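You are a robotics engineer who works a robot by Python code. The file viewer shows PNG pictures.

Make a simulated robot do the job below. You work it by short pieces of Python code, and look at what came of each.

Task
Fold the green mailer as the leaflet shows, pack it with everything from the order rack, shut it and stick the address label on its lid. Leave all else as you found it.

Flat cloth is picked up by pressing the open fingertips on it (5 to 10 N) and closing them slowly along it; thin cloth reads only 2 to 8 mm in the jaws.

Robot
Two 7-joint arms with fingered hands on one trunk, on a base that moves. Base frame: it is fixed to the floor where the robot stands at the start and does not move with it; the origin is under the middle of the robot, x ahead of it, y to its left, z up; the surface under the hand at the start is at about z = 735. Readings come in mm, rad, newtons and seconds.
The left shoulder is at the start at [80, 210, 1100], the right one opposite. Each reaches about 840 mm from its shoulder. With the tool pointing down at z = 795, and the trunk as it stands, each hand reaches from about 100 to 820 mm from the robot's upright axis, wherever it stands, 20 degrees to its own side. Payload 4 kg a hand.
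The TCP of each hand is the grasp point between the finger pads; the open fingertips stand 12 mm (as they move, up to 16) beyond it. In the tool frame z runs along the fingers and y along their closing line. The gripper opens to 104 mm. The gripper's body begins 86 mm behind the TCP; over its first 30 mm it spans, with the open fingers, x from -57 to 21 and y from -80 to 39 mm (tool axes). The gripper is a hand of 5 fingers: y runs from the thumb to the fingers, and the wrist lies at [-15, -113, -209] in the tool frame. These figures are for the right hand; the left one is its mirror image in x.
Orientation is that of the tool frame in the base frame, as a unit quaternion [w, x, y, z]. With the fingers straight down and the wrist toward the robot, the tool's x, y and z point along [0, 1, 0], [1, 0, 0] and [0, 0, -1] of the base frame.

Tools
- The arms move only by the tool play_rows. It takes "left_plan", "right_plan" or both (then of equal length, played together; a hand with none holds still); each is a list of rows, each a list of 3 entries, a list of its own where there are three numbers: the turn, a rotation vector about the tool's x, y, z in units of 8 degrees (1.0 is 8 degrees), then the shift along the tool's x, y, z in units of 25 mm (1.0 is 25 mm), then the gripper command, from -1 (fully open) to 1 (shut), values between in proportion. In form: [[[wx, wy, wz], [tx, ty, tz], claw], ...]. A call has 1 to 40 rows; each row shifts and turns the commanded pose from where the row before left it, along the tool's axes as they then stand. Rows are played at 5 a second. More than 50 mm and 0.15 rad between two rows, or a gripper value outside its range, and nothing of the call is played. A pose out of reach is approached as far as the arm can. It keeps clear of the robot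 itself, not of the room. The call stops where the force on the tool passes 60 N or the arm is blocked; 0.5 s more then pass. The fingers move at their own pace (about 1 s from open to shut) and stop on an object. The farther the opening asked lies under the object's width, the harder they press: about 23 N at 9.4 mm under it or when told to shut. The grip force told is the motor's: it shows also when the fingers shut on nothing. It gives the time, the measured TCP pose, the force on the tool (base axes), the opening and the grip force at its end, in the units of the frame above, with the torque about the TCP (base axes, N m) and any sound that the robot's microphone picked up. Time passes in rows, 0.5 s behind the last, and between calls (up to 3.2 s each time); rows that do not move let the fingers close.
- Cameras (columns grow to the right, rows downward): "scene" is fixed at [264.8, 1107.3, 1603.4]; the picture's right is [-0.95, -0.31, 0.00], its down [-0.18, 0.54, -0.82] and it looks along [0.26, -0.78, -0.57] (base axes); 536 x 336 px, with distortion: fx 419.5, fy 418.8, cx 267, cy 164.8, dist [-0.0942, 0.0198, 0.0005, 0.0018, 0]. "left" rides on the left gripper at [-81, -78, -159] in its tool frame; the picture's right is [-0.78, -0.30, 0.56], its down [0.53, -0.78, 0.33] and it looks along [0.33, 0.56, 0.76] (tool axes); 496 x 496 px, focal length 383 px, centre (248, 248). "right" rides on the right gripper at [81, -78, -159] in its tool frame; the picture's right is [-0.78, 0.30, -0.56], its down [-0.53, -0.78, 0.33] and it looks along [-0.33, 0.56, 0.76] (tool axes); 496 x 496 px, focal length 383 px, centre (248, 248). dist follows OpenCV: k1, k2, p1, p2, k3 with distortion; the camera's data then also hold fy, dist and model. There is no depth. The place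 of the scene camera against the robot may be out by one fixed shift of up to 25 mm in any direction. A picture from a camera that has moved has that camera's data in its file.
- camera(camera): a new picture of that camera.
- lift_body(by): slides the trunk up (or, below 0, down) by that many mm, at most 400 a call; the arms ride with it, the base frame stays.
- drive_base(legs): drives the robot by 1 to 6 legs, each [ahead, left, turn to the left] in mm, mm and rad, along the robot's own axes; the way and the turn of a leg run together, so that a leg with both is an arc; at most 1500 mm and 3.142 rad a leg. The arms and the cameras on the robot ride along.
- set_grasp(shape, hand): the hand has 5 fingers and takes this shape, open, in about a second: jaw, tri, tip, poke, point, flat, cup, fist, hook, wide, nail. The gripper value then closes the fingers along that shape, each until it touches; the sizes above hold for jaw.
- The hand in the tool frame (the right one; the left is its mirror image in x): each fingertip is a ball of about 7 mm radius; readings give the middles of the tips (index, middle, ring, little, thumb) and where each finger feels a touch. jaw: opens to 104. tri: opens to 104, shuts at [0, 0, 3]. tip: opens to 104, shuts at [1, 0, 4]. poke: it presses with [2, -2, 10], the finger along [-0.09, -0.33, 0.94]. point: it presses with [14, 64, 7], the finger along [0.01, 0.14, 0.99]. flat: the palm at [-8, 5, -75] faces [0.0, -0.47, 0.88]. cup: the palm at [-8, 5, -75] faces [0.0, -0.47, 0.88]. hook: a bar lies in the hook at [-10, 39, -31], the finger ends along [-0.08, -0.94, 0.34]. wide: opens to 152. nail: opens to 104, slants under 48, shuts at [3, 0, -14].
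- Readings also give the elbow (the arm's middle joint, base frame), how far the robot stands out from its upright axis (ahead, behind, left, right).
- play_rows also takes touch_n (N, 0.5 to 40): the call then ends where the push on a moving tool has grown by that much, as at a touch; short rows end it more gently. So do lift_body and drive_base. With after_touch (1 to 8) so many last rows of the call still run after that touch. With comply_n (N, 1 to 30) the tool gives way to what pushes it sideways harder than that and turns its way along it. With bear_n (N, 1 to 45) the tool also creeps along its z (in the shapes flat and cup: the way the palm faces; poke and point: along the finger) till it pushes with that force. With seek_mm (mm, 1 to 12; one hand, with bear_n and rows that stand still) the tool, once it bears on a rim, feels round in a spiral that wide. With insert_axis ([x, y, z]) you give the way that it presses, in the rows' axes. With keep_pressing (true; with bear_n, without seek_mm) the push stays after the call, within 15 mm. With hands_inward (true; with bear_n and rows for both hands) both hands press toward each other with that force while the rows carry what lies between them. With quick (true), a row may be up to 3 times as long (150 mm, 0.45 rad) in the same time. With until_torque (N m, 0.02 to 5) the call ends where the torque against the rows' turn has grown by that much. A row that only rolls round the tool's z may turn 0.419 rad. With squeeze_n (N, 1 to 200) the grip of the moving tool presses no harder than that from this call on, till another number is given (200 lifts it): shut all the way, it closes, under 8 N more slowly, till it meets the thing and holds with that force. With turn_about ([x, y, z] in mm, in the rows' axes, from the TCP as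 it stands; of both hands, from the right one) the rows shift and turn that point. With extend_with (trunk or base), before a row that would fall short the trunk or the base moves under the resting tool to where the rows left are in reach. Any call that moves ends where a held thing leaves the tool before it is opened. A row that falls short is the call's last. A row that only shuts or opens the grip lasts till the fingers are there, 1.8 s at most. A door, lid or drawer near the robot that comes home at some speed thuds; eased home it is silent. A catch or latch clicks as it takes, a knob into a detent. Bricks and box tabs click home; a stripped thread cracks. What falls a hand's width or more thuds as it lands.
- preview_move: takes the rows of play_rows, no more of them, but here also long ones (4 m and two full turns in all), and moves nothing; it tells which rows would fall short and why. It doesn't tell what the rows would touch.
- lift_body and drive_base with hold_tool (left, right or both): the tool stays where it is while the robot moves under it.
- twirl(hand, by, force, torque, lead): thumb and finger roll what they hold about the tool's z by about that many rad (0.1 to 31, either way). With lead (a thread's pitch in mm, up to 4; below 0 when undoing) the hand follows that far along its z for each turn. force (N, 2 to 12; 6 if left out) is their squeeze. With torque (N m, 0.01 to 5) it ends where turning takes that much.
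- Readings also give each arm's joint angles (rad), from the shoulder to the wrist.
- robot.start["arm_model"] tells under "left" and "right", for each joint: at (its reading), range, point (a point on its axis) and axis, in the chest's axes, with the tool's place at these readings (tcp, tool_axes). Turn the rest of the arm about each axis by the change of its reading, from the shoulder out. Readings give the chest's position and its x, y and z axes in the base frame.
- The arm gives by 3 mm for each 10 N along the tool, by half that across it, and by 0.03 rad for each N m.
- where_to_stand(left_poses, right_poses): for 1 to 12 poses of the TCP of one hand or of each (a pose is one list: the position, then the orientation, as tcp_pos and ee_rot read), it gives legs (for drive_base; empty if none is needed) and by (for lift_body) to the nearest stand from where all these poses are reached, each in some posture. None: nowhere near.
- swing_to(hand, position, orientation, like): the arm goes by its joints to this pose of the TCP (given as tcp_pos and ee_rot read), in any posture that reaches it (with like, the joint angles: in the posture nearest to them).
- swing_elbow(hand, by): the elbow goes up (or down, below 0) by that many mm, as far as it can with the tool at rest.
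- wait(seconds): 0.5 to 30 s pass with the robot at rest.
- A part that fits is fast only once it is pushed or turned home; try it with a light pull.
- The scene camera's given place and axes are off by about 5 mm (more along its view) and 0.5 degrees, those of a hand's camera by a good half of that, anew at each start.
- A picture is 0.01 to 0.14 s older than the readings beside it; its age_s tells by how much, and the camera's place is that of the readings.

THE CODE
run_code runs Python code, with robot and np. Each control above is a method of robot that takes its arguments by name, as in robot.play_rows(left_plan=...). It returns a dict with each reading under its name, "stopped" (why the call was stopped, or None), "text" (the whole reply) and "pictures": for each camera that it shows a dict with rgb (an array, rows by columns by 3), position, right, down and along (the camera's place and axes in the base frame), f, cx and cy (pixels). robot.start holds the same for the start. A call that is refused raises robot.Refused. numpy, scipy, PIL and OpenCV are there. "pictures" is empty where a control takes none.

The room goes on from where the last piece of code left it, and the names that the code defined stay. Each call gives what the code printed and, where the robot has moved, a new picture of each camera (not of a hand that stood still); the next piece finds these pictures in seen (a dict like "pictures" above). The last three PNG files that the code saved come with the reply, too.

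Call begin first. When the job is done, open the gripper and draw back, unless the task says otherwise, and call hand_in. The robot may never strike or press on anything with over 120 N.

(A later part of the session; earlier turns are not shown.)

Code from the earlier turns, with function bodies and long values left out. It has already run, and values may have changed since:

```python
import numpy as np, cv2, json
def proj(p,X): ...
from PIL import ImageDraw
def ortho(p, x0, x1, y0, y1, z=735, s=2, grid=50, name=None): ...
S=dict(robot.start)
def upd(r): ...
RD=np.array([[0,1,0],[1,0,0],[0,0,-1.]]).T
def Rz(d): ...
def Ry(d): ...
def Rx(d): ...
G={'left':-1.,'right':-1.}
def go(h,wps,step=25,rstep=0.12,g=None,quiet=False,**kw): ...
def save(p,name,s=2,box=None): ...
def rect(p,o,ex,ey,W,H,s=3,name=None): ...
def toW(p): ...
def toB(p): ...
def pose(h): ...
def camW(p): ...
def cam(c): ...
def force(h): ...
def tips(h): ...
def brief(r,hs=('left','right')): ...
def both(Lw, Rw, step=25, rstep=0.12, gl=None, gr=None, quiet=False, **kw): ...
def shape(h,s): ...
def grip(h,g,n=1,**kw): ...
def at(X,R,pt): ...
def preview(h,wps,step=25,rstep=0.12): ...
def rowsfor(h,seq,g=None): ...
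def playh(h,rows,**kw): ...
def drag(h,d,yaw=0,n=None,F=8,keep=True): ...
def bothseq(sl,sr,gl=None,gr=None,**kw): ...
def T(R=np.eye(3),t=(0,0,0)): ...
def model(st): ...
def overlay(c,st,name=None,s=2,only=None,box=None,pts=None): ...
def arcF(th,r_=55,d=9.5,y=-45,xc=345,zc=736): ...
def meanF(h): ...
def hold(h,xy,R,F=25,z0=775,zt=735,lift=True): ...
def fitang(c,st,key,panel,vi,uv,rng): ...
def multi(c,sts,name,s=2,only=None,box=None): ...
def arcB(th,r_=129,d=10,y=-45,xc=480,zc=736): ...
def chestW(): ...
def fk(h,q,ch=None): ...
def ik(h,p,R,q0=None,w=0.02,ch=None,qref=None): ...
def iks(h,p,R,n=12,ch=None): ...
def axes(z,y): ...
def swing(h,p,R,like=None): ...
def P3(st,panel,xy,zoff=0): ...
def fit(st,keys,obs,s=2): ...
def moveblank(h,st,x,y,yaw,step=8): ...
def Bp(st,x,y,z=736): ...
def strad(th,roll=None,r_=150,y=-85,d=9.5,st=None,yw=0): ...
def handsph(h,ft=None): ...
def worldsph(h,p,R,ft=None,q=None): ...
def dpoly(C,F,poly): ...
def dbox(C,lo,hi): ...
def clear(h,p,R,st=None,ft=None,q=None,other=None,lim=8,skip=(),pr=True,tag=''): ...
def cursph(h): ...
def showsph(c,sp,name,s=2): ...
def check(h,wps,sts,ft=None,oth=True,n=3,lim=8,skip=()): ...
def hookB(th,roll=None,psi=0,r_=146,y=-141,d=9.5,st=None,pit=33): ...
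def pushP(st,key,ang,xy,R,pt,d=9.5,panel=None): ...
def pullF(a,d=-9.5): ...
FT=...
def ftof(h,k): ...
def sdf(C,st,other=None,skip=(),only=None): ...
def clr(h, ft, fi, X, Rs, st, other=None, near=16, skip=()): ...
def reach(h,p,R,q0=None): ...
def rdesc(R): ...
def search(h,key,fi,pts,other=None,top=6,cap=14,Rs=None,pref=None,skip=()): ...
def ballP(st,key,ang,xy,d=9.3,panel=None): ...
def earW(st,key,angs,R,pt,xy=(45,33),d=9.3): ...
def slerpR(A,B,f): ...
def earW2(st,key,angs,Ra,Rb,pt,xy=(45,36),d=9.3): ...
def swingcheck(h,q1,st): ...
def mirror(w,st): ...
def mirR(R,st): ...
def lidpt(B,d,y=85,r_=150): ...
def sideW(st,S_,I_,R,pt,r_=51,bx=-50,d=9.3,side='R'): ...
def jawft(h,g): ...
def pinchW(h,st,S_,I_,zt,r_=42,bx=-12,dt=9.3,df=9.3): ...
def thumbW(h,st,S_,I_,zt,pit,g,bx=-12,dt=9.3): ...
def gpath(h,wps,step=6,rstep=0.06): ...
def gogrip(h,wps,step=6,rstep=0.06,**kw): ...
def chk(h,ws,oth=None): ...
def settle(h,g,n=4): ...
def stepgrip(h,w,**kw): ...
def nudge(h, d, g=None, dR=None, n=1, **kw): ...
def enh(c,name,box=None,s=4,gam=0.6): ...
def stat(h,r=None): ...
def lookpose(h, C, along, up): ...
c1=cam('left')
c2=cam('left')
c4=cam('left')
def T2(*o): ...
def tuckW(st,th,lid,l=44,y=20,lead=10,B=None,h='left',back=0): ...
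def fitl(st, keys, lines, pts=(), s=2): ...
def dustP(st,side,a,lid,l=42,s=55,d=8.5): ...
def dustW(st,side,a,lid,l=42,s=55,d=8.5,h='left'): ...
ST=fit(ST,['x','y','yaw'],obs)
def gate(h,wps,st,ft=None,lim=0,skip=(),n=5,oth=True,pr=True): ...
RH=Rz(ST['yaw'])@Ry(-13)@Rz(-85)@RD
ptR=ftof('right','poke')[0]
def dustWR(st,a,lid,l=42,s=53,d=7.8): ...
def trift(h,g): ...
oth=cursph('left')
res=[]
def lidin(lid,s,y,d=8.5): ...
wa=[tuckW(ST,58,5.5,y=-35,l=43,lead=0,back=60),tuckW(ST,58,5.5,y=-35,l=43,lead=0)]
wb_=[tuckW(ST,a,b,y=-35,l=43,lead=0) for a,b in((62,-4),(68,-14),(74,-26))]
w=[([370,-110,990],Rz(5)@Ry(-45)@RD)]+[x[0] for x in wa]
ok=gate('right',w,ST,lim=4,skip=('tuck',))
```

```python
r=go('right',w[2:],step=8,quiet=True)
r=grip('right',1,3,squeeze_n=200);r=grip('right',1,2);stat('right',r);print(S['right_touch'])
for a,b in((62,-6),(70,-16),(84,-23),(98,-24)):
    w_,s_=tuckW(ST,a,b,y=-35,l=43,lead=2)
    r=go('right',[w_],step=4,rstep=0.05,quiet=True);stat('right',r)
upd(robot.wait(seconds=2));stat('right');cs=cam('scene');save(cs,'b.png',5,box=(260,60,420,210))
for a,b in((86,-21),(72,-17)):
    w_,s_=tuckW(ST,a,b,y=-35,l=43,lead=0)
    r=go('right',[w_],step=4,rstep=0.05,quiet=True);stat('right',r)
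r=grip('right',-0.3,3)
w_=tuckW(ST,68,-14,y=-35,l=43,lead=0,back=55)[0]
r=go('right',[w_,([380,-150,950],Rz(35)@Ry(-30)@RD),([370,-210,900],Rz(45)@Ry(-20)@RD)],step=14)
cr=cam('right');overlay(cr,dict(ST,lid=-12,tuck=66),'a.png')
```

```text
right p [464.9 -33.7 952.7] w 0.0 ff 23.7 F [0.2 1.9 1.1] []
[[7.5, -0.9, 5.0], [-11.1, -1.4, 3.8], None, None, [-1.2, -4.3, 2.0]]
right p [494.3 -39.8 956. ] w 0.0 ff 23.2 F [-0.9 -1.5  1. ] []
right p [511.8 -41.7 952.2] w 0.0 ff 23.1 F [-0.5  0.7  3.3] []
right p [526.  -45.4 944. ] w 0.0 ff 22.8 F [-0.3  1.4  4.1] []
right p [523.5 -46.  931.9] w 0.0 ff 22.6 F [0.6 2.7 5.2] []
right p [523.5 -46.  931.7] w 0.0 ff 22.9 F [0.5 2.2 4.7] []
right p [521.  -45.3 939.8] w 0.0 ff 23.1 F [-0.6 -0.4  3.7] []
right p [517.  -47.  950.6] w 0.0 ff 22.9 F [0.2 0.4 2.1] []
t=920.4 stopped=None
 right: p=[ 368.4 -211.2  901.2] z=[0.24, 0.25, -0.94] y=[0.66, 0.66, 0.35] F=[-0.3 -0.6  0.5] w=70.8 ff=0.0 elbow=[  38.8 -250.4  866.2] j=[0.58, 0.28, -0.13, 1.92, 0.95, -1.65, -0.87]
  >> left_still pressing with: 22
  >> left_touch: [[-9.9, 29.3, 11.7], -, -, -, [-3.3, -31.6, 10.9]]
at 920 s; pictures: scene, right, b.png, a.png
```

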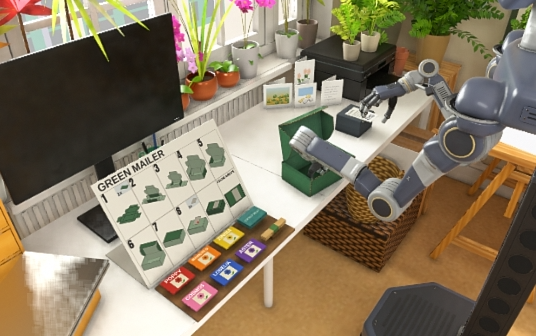

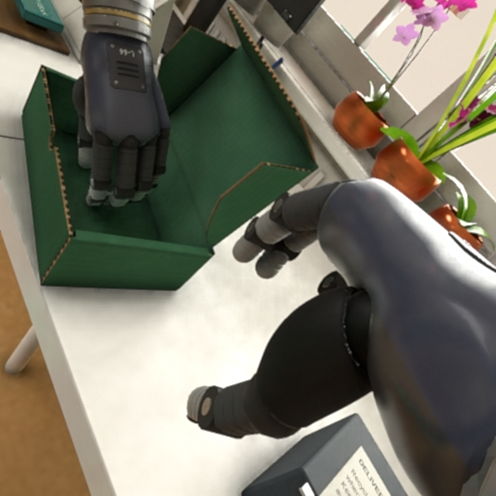

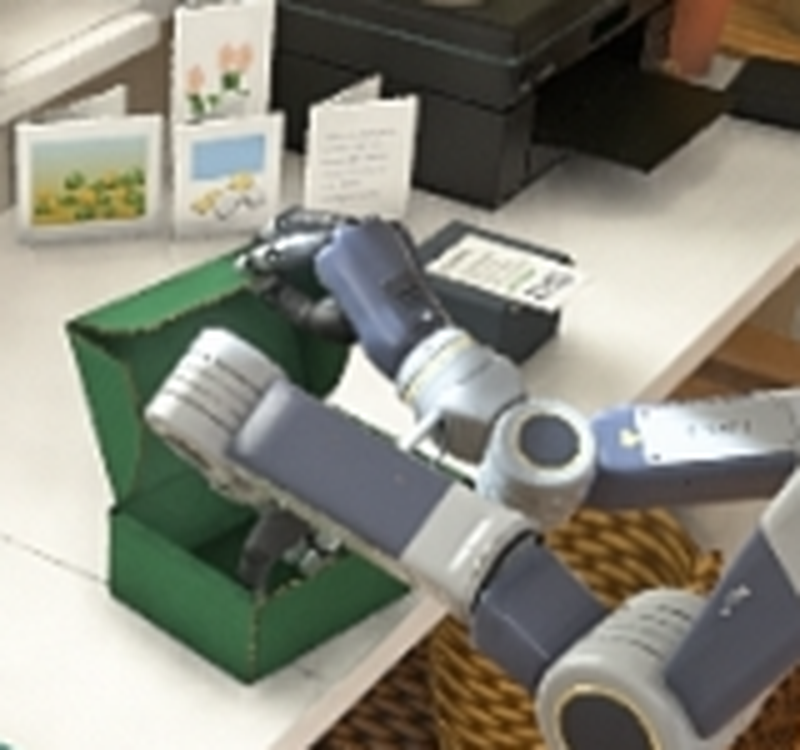

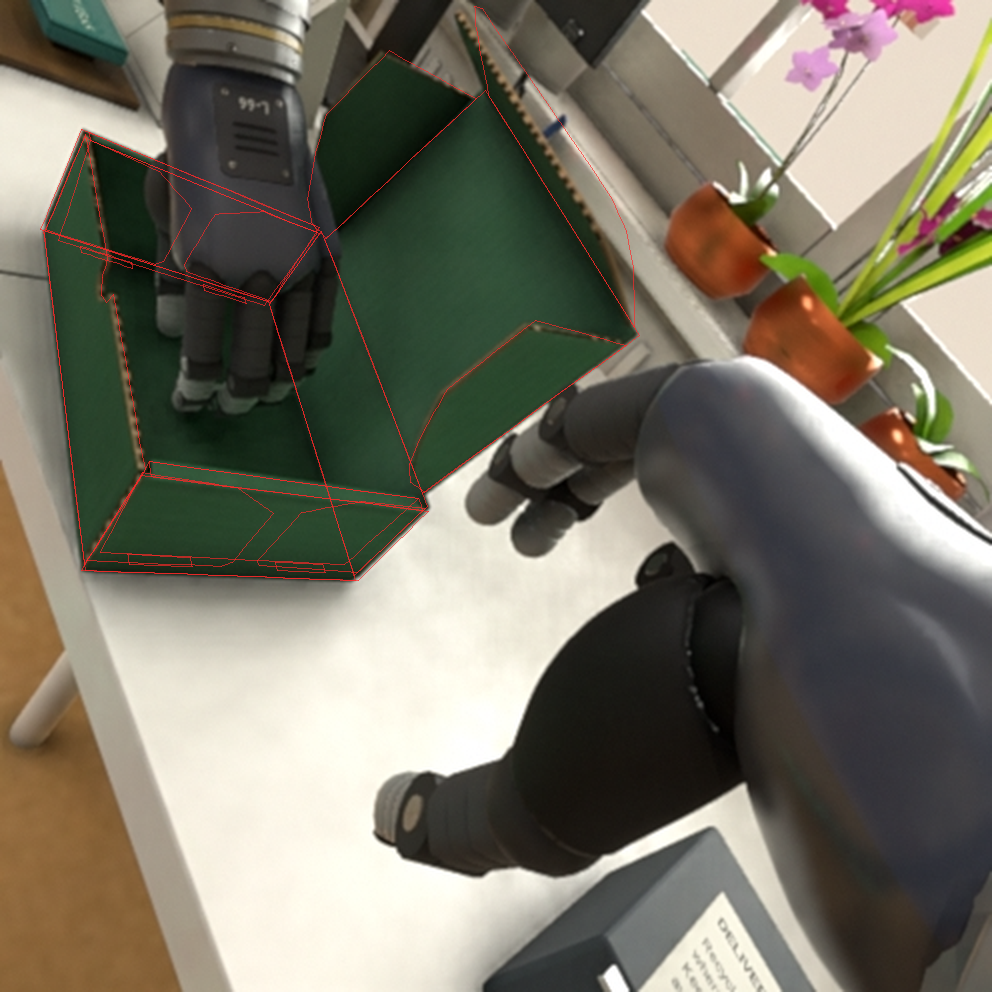

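```python
ST.update(lid=-12,tuck=72)
p,R=pose('left')
r=go('left',[(p+[0,0,12],R)],step=3,quiet=True)
w=[(Bp(ST,-20,22,790),RH),(Bp(ST,-45,25,825),RH),(Bp(ST,-80,60,865),RH),([380,250,870],Rz(-15)@Ry(-4)@RD)]
if gate('left',w,ST,lim=2,skip=('base',)):r=go('left',w,step=18,quiet=True)
shape('left','tri');grip('left',-0.25,2)
ITEMS={'aster':(398.5,436.2,757.5,50),'lobelia':(399,533,757.5,50),'cosmos':(399.3,630.5,757.5,50),'zinnia':(478,436,757.5,50),'marigold':(479,533,757.5,50),'poppy':(479,630.5,757.5,50),'tin':(477,332.5,761.5,49),'sticks':(397.3,333.3,762,17)}
RP=Ry(-4)@RD
def gp(n,dz=0): x,y,z,w_=ITEMS[n];return at([x,y,z-0.7+dz],RP,[0,0,3.3])
for n in ITEMS:
    k=reach('left',*gp(n));clear('left',*gp(n),ST,trift('left',-0.25),k[0] if k else None,None,15,tag=f'{n} '+('mar %.2f'%k[4] if k else 'NO'))
r=go('left',[([398,400,840],RP),gp('aster',35)],step=22)
def rectov(c,n,name,s=2):
    x,y,z,w_=ITEMS[n];L={'tin':78,'sticks':95}.get(n,75);zt={'tin':768,'sticks':766}.get(n,760)
    P_=np.array([[x-w_/2,y-L/2,zt],[x+w_/2,y-L/2,zt],[x+w_/2,y+L/2,zt],[x-w_/2,y+L/2,zt]])
    I=overlay(c,None,s=s);d=ImageDraw.Draw(I);uv=(proj(c,P_)+.5)*s;d.line([tuple(a) for a in np.vstack([uv,uv[:1]])],fill=(0,255,0));I.save(name)
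cl=cam('left');rectov(cl,'aster','a.png')
cr=cam('right');overlay(cr,ST,'b.png')
```

```text
gate ok {}
aster mar 0.76 table/thumb3:11 rack/middle3:-9 rack/index3:-8 rack/middle2:-5
lobelia mar 0.75 table/thumb3:11 rack/middle3:-9 rack/index3:-8 rack/middle2:-5
cosmos mar 0.59 table/thumb3:11 rack/middle3:-9 rack/index3:-8 rack/middle2:-5
zinnia mar 0.91 table/thumb3:11 rack/thumb3:-9 rack/index3:-8 rack/middle3:-8 leaflet/middle2:4 leaflet/middle3:5 leaflet/index2:8
marigold mar 0.78 table/thumb3:11 rack/thumb3:-9 rack/index3:-8 rack/middle3:-8 leaflet/middle2:3 leaflet/middle3:4 leaflet/index2:7
poppy mar 0.00 table/thumb3:11 rack/thumb3:-9 rack/index3:-8 rack/middle3:-8 leaflet/middle2:3 leaflet/middle3:4 leaflet/index2:7
tin mar 0.91 rack/thumb3:-8 rack/index3:-8 rack/middle3:-8 leaflet/middle2:7 leaflet/middle3:8 leaflet/index2:10
sticks mar 0.80 rack/index3:-8 rack/middle3:-8 rack/thumb3:0
t=930.8 stopped=None
 left: p=[397.5 435.8 796.3] z=[0.07, -0.0, -1.0] y=[1.0, 0.0, 0.07] F=[-0.2  0.2  0.6] w=65.1 ff=0.2 elbow=[ 99.4 230.7 881.9] j=[0.34, 0.44, 0.53, 1.53, 0.32, -1.43, -0.84]
at 931 s; pictures: scene, left, a.png, b.png
```

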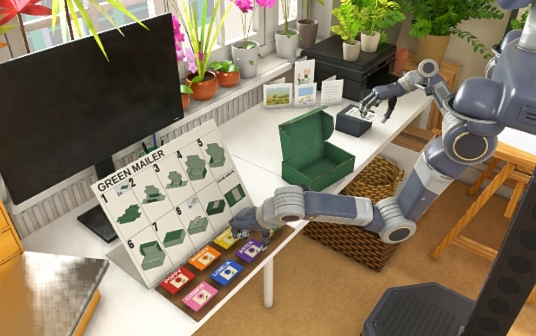

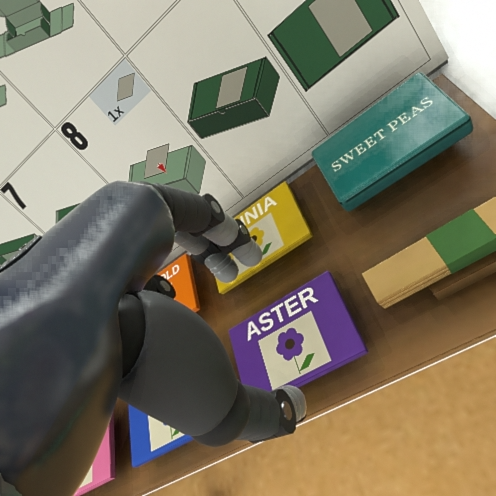

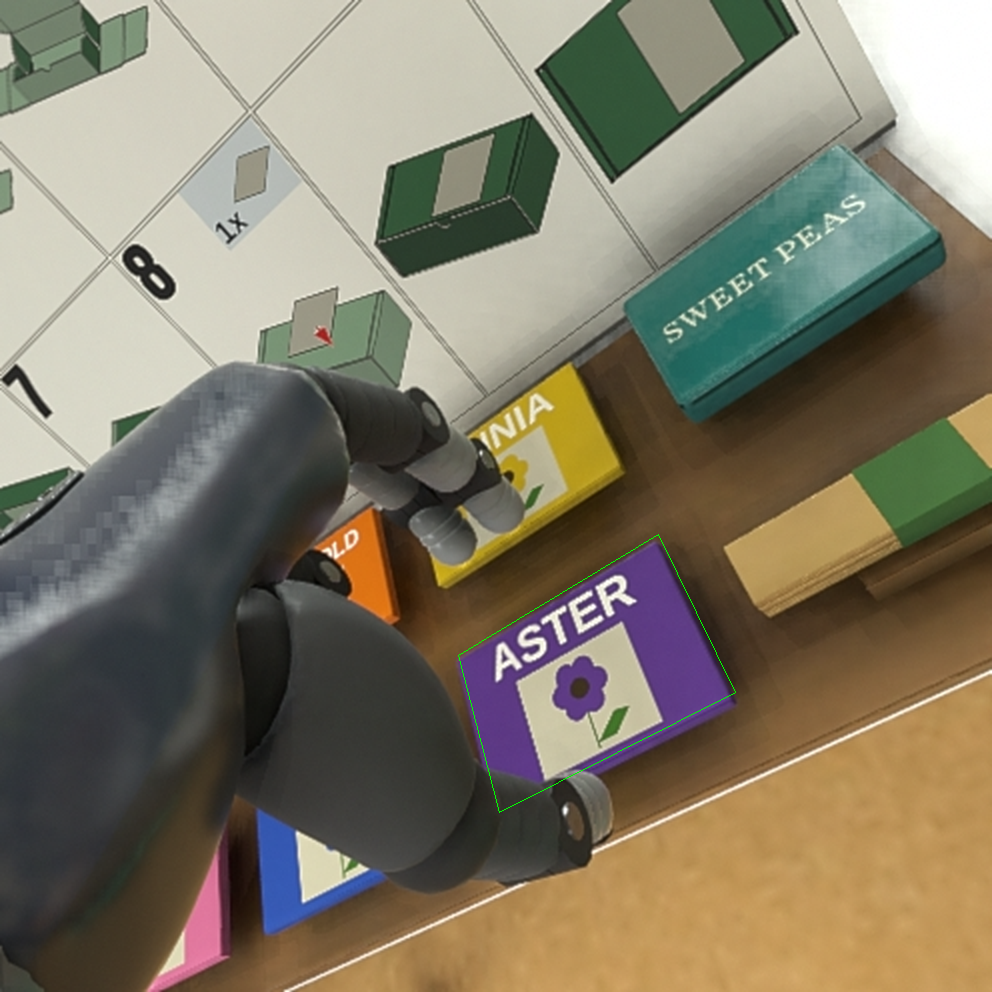

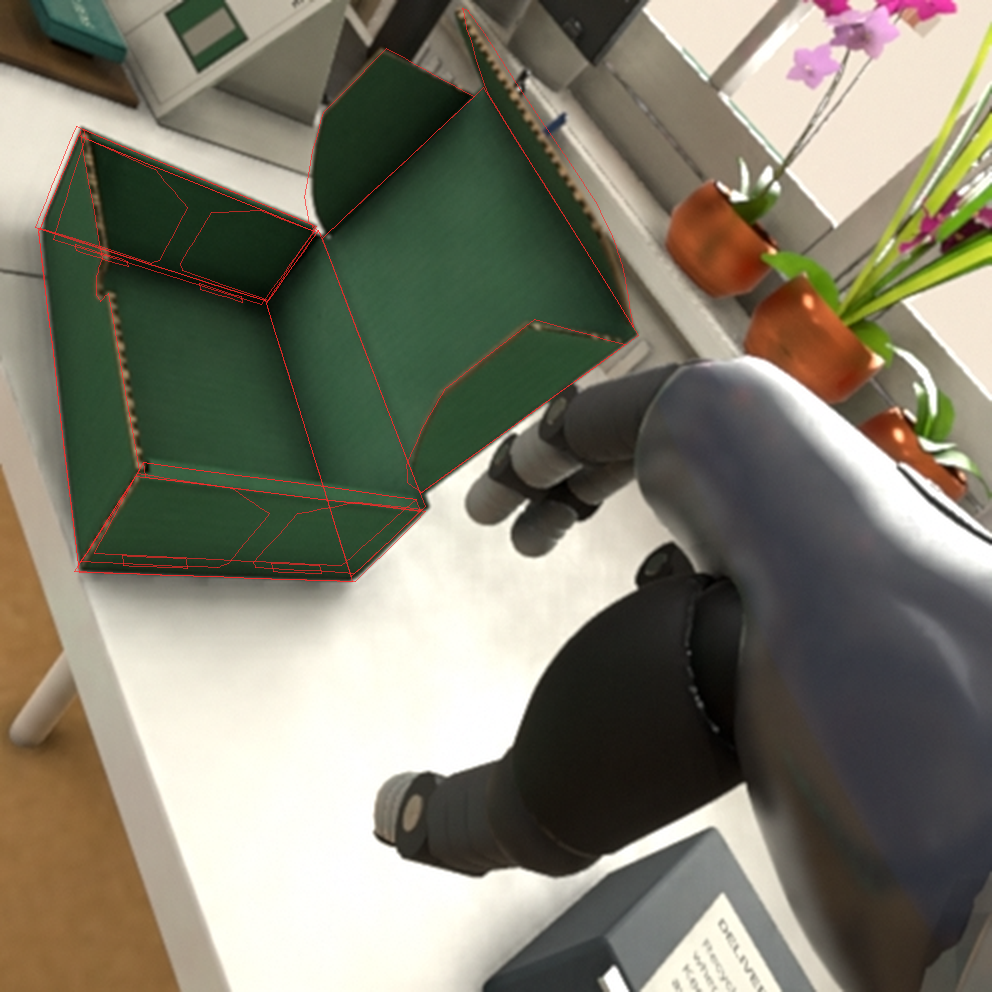

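```python
A_=T2((c1,361,193),(c4,186,286),(cl,251,111));T2((c1,227,323),(c2,443,137),(c4,81,393),(cl,113,256));B_=T2((c1,707,315),(c4,512,377),(cl,656,271));T2((c1,560,418),(c2,790,269),(cl,487,397))
RP=Ry(-1)@RD
r=go('left',[gp('aster',12)],step=10,quiet=True)
r=go('left',[gp('aster')],step=4,touch_n=4,quiet=True);stat('left',r)
r=grip('left',0.3,3,squeeze_n=9);r=grip('left',0.3,2);stat('left',r);print(S['left_fingertips'],S['left_touch'],np.round(tips('left'),1))
cl=cam('left');rectov(cl,'aster','a.png')
```

```text
[596.2 439.4 857.6] [1.2 1.  0.6]
[594.3 519.  858.1] [0.7 1.2 1.2 0.6]
[533.  359.1 740.2] [0.6 0.5 0.8]
[529.4 438.8 745.2] [1.1 0.6 1.7]
left p [397.9 437.6 760.4] w 65.1 ff 0.1 F [-0.4 -0.4 -0.4] []
left p [398.  437.7 760.5] w 45.5 ff 9.2 F [-0.2 -0.3  0.5] []
[[-8.9, 30.6, 4.0], [8.5, 28.8, 3.8], [25.0, -5.2, -65.6], [37.1, -6.8, -70.8], [0.2, -31.3, 2.5]] [[-9.5, 24.1, 4.0], [8.7, 25.4, 3.8], None, None, [-0.1, -25.8, 3.3]] [[428.7 428.7 757.1]
 [426.9 446.1 757.3]
 [391.6 462.4 826.1]
 [389.9 474.5 831.3]
 [366.8 437.9 757.4]]
at 935 s; pictures: scene, left, a.png
```

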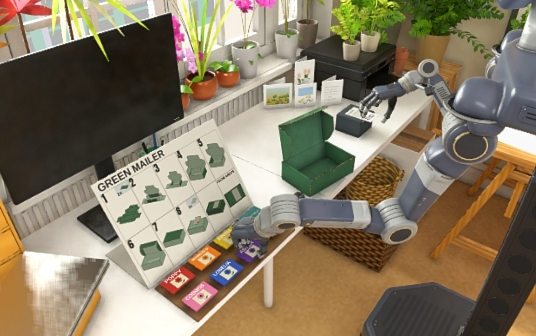

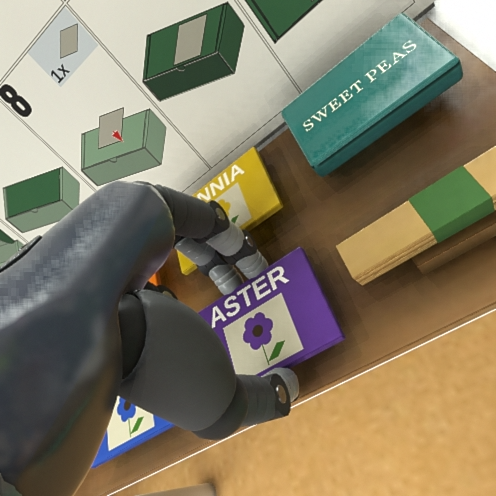

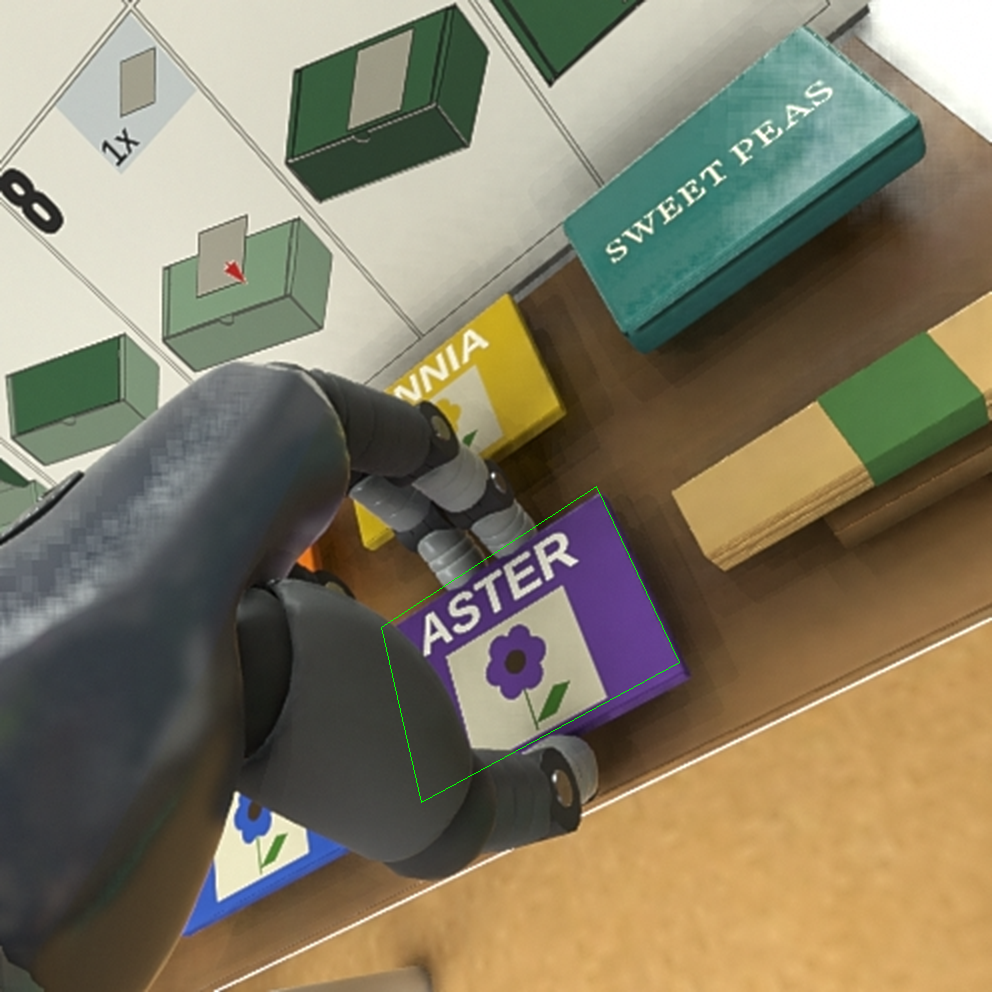

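```python
def carry(y,z,x=-3,g=0.1):
    RB_=Rz(ST['yaw'])@RP;p,R=pose('left')
    r=go('left',[(p+[0,0,20],R)],step=6,quiet=True)
    if r['stopped']:stat('left',r);return None
    w=[(np.array([min(p[0],440),p[1],815]),R),(np.array([400,min(p[1],280),828]),slerpR(R,RB_,.5)),(Bp(ST,-55,140,828),RB_),(Bp(ST,-45,y,826),RB_),(Bp(ST,x,y,820),RB_)]
    if not gate('left',w,ST,ft=trift('left',g),lim=2,skip=('base',),pr=False,n=3) :return None
    r=go('left',w,step=20,quiet=True)
    if r['stopped']:stat('left',r);return None
    r=go('left',[(Bp(ST,x,y,z+10),RB_)],step=8,touch_n=3,quiet=True)
    if not r['stopped']:r=go('left',[(Bp(ST,x,y,z),RB_)],step=3,touch_n=2,quiet=True)
    stat('left',r);print(S['left_touch']);return r
_clear=clear
def clear(h,p,R,st=None,ft=None,q=None,other=None,lim=8,skip=(),pr=True,tag=''):
    out=[o for o in _clear(h,p,R,st,ft,q,other,lim,skip,False) if o[0] not in skip]
    if pr:print(tag,' '.join(f'{a}/{b}:{c}' for a,b,c in out) or 'clear')
    return out
r=carry(-42,751)
cl=cam('left');overlay(cl,ST,'a.png');cr=cam('right');overlay(cr,ST,'b.png')
```

```text
left p [421.7 126.6 830.1] w 30.0 ff 8.2 F [-0.6  0.7  0.2] ['stopped in row 20 (left hand): the held thing left the tool; the commanded pose is now the measured one']
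at 941 s; pictures: scene, left, a.png, b.png
```

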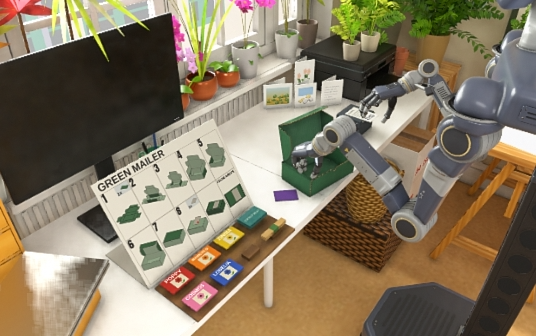

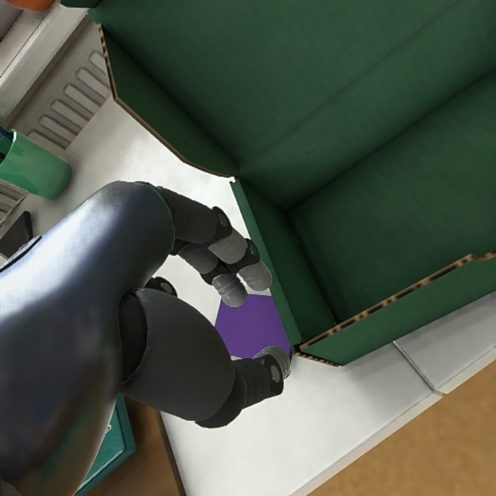

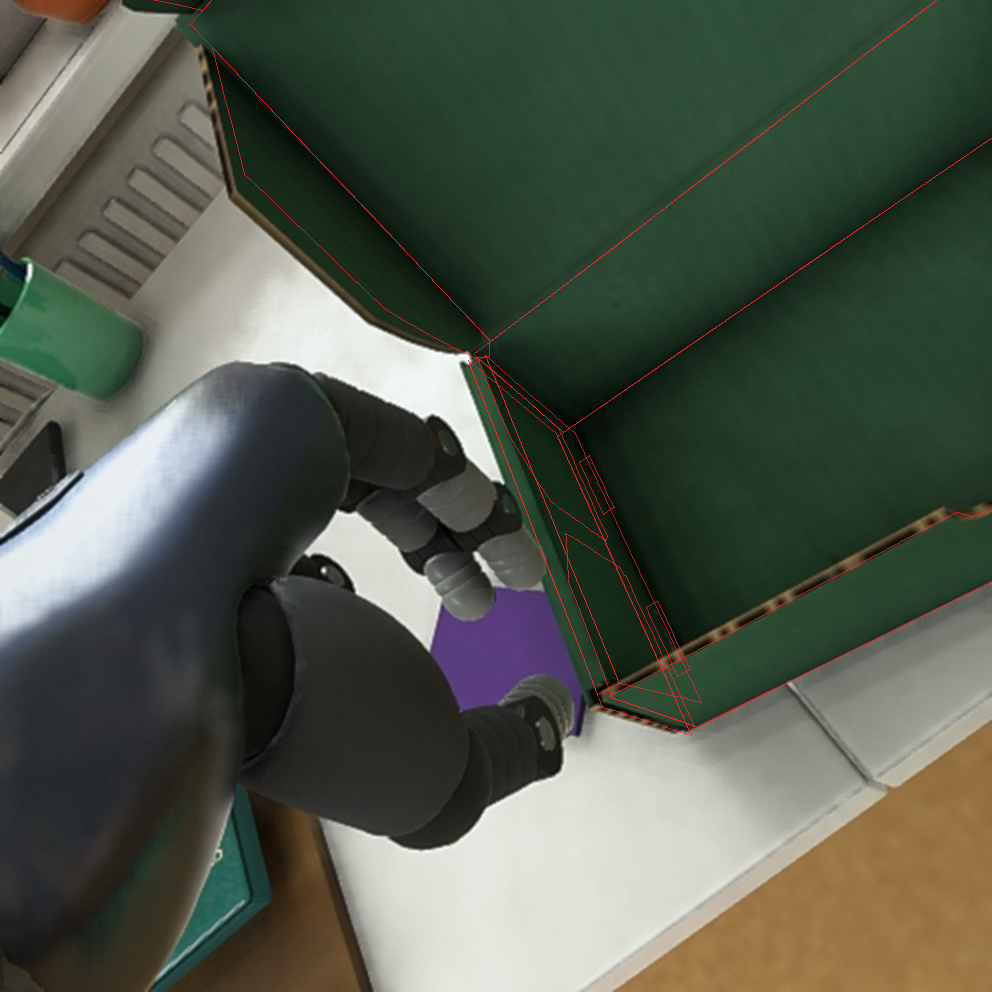

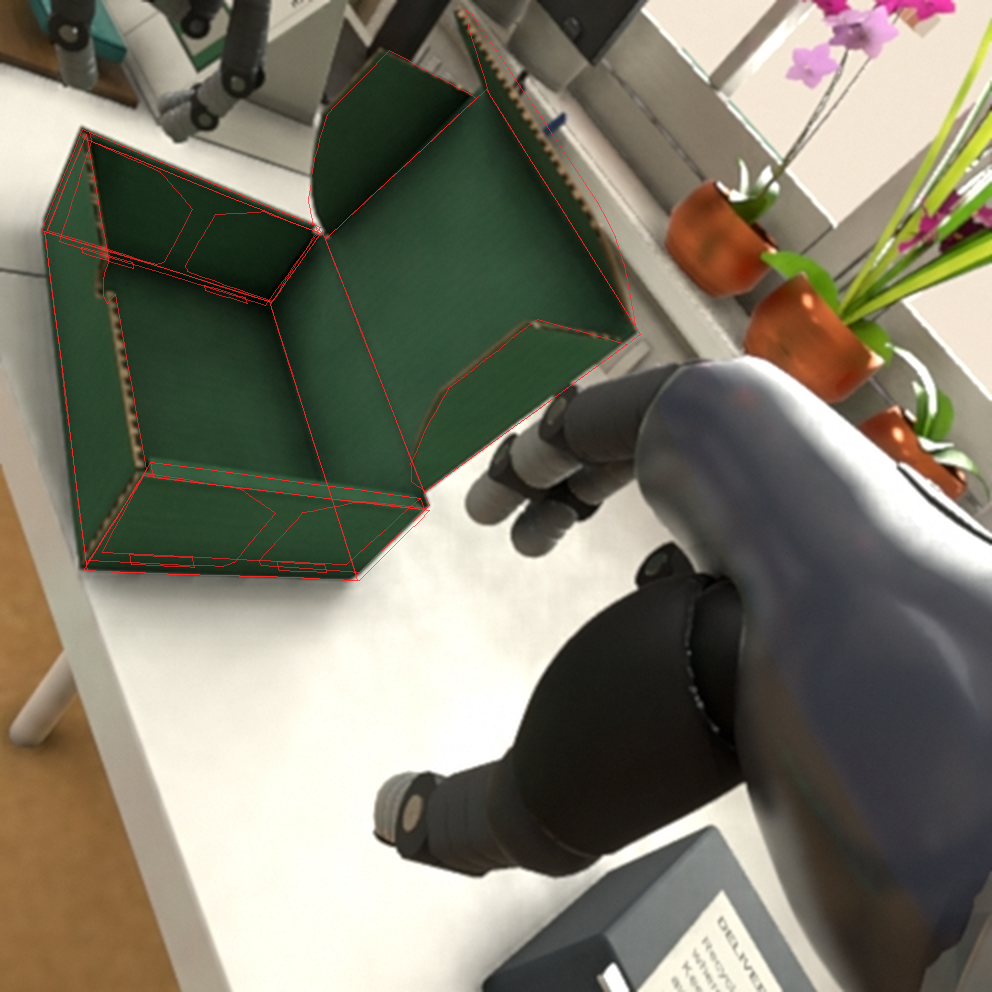

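```python
print(r if r is None else r['text']);print(S['text'][-700:])
r=go('left',[([400,290,860],Ry(-1)@RD)],step=20,quiet=True,g=-0.25)
cl=cam('left');save(cl,'a.png');ortho(cl,350,520,110,280,z=740,s=5,grid=20,name='b.png');
```

```text
None
.8
right_finger_force: 0.1
right_shape: tri
right_fingertips: [[8.7, 41.6, 3.9], [-7.9, 39.8, 5.0], [-25.3, -6.2, -55.2], [-36.2, -8.2, -62.6], [-0.6, -41.9, 4.5]]
right_joint angles: [0.578, 0.274, -0.129, 1.922, 0.953, -1.648, -0.869]
right_elbow: [-14.8, -162.3, 867.4]
left joints allow a turn about the tool's z of: [3.316, -3.316]
trunk travel left (down, up): [-536.0, 304.0]
robot x, y, heading: [-55.1, 114.9, -0.344]
stands out: [574.0, 270.0, 289.0, 399.0]
chest position: [-52.0, 113.7, 1161.6]
chest axes: [[0.9411, -0.338, -0.0022], [0.338, 0.9411, -0.0002], [0.0021, -0.0006, 1.0]]
stopped in row 20 (left hand): the held thing left the tool; the commanded pose is now the measured one
at 943 s; pictures: scene, left, a.png, b.png
```

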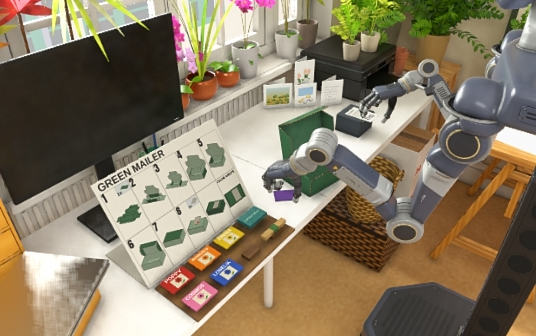

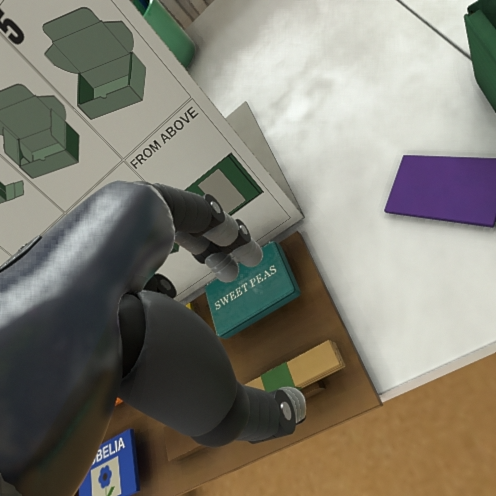

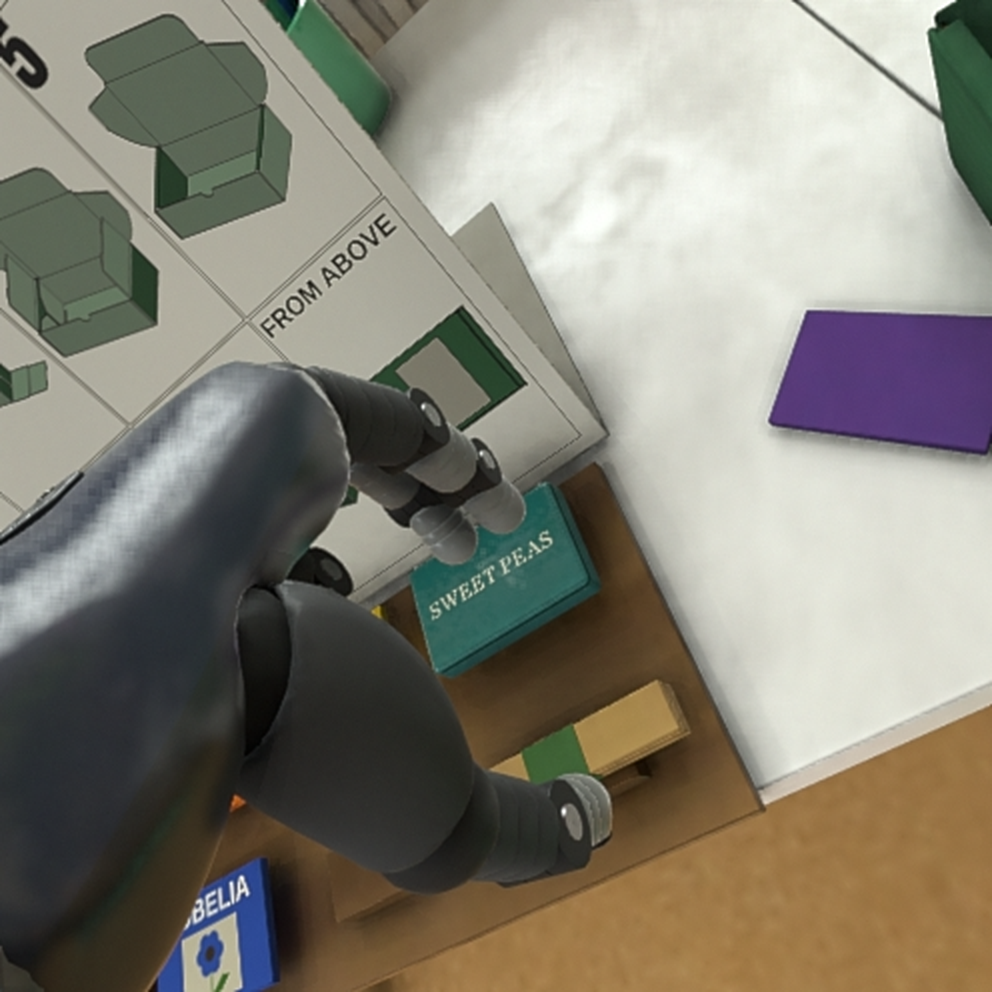

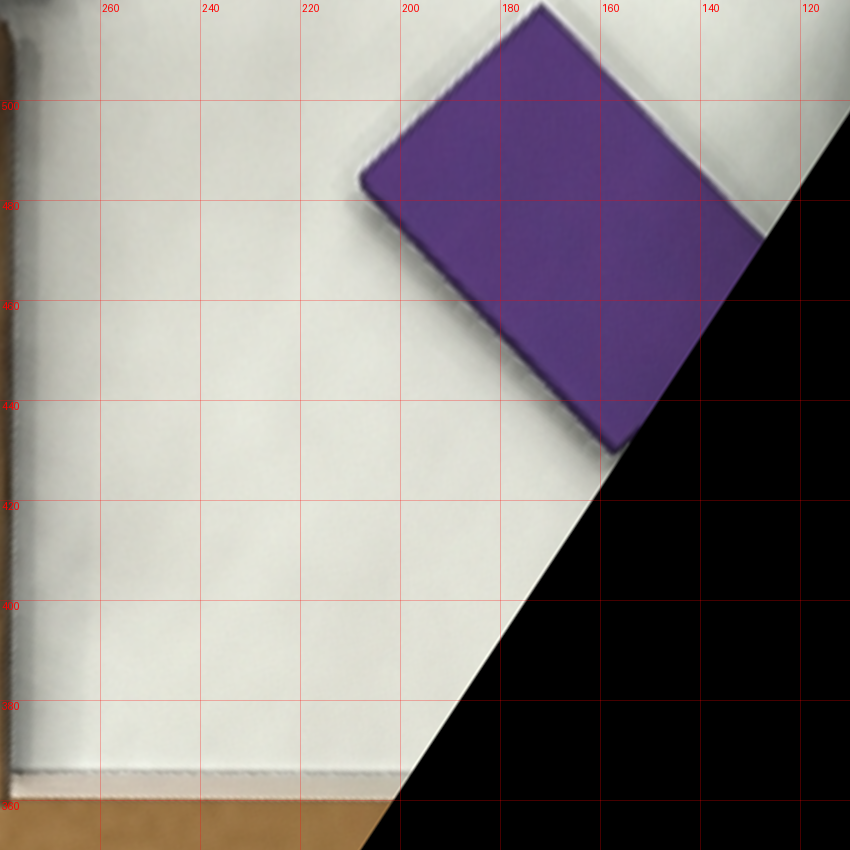

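```python
grip('left',0.6,2,squeeze_n=200);upd(robot.wait(seconds=1))
def probe(h,xy,R,z0,z1,n=1.5):
    go(h,[([xy[0],xy[1],z0],R)],step=15,quiet=True)
    r=go(h,[([xy[0],xy[1],z1],R)],step=1.5,touch_n=n,quiet=True);r=grip(h,G[h],2);stat(h,r);print(S[h+'_touch'] if r.get(h+'_touch') else None,np.round(tips(h)[[0,1,4],2],1))
    z=pose(h)[0][2];go(h,[([xy[0],xy[1],z0+15],R)],step=8,quiet=True);return z
go('left',[([400,215,800],RP)],step=15,quiet=True)
zt=probe('left',(400,215),RP,756,738)
go('left',[([400,215,815],RP),([399,533,810],RP)],step=22,quiet=True)
zp=probe('left',(399,533),RP,782,764);print(zt,zp,zp-zt)
```

```text
left p [398.9 214.5 747.8] w 20.1 ff 0.0 F [ 0.  -0.4  1.3] []
[None, None, None, None, [-2.3, -22.1, 12.4]] [744.1 744.  743.6]
left p [399.2 532.1 771.9] w 20.0 ff 0.2 F [0.3 0.2 0. ] []
None [768.2 768.1 767.7]
747.7999999999998 771.8999999999999 24.100000000000023
at 963 s; pictures: scene, left
```

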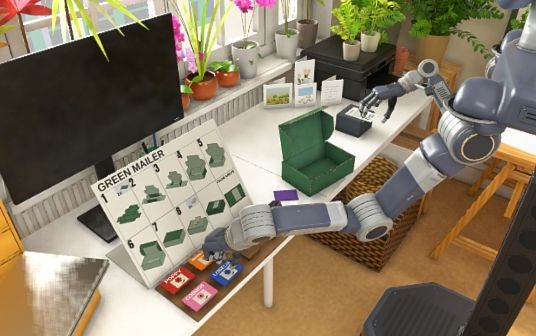

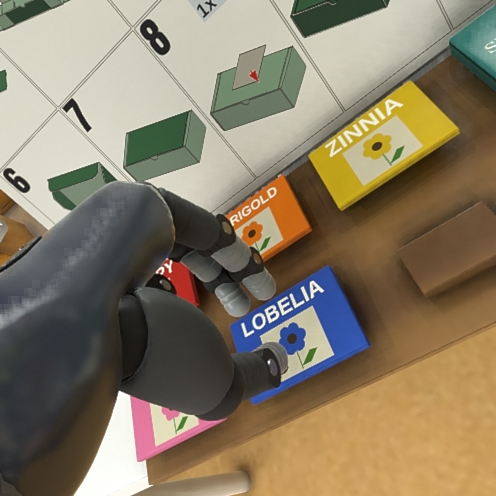

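```python
for n in ITEMS:
    x,y,z,w_=ITEMS[n];ITEMS[n]=(x-0.5,y,z-1.3,w_)
grip('left',-0.25,2)
r=go('left',[gp('lobelia',15)],step=10,quiet=True)
r=go('left',[gp('lobelia',-1.2)],step=4,touch_n=4,quiet=True);stat('left',r)
r=grip('left',0.3,3,squeeze_n=6);r=grip('left',0.3,2);stat('left',r);print(S['left_fingertips'],S['left_touch'],np.round(tips('left')[[0,1,4],2],1))
r=nudge('left',[0,0,7],n=2)
for i in range(6):
    r=upd(robot.wait(seconds=1.5));print(S['left_width'],S['left_finger_force'],[S['left_fingertips'][k] for k in(0,1,4)],r.get('left_touch'),r['stopped'])
cl=cam('left');save(cl,'a.png',4,box=(150,200,400,450))
```

```text
left p [398.4 532.6 757.3] w 65.6 ff 0.0 F [0.2 1.1 0.3] []
left p [398.4 532.8 757.5] w 35.4 ff 0.0 F [ 0.3 -0.8 -0.8] ['stopped in row 2 (left hand): the held thing left the tool; the commanded pose is now the measured one']
[[-8.0, 25.1, 3.7], [9.6, 25.5, 3.9], [25.9, -7.7, -56.4], [35.6, -8.8, -62.4], [0.6, -26.1, 2.4]] [None, [8.8, 14.4, 3.6], None, None, None] [754.3 754.1 754.6]
left p [399.2 532.  763.6] w 35.9 ff 0.0 F [ 0.  -1.3  0.3] []
35.9 0.0 [[-8.2, 26.0, 4.5], [9.6, 25.5, 3.9], [0.1, -26.6, 2.7]] None None
35.9 0.1 [[-8.2, 26.0, 4.5], [9.6, 25.5, 3.9], [0.1, -26.6, 2.7]] None None
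35.9 0.1 [[-8.2, 26.0, 4.5], [9.6, 25.5, 3.9], [0.1, -26.6, 2.7]] None None
35.9 0.0 [[-8.2, 26.0, 4.5], [9.6, 25.5, 3.9], [0.1, -26.6, 2.7]] None None
35.9 0.1 [[-8.2, 26.0, 4.5], [9.6, 25.5, 3.9], [0.1, -26.6, 2.7]] None None
35.9 0.0 [[-8.2, 26.0, 4.5], [9.6, 25.5, 3.9], [0.1, -26.6, 2.7]] None None
at 979 s; pictures: scene, left, a.png
```

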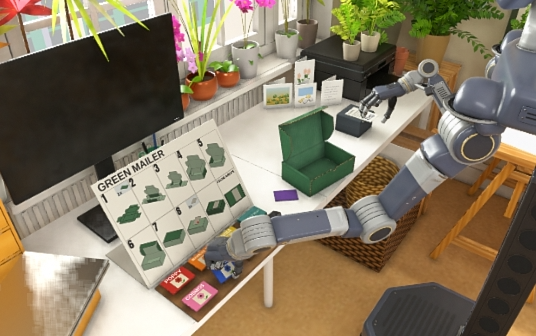

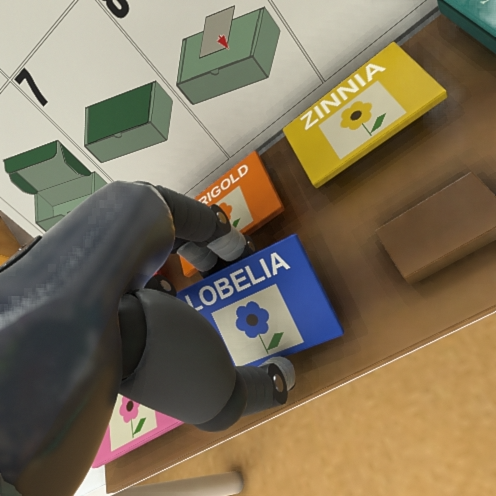

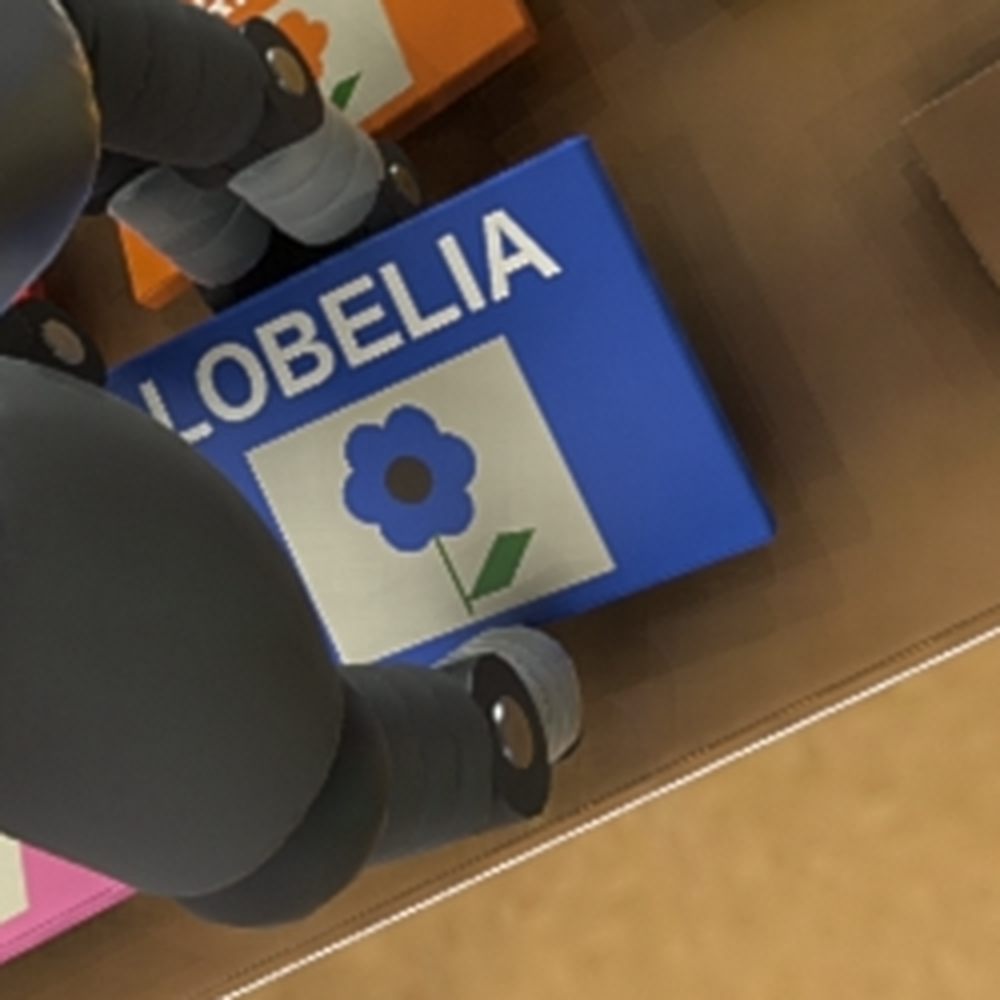

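```python
r=nudge('left',[0,0,-7],n=4)
for g in(0.2,0.1,0.0,-0.1,-0.2,-0.3):
    r=nudge('left',[1.3,0,0] if g>-0.15 else [0,0,0],g=g,n=2)
cl=cam('left');save(cl,'a.png',4,box=(150,200,400,450))
```

```text
left p [397.9 533.1 756.9] w 35.9 ff 0.1 F [-0.2  0.2  0.3] []
left p [399.5 533.5 757. ] w 39.5 ff 0.1 F [0.4 0.4 0.2] []
left p [400.8 532.7 756.9] w 45.1 ff 0.1 F [-0.1 -0.3  0.1] []
left p [400.6 532.8 757.2] w 50.6 ff 0.0 F [ 0.2 -0.2  0. ] []
left p [403.1 532.9 757.3] w 56.9 ff 0.1 F [ 0.1 -0.2 -0.2] []
left p [403.1 532.8 757.2] w 62.2 ff 0.0 F [0.8 0.1 0.6] []
left p [403.1 532.8 757.2] w 68.3 ff 0.0 F [ 0.   0.  -0.2] []
at 985 s; pictures: scene, left, a.png
```

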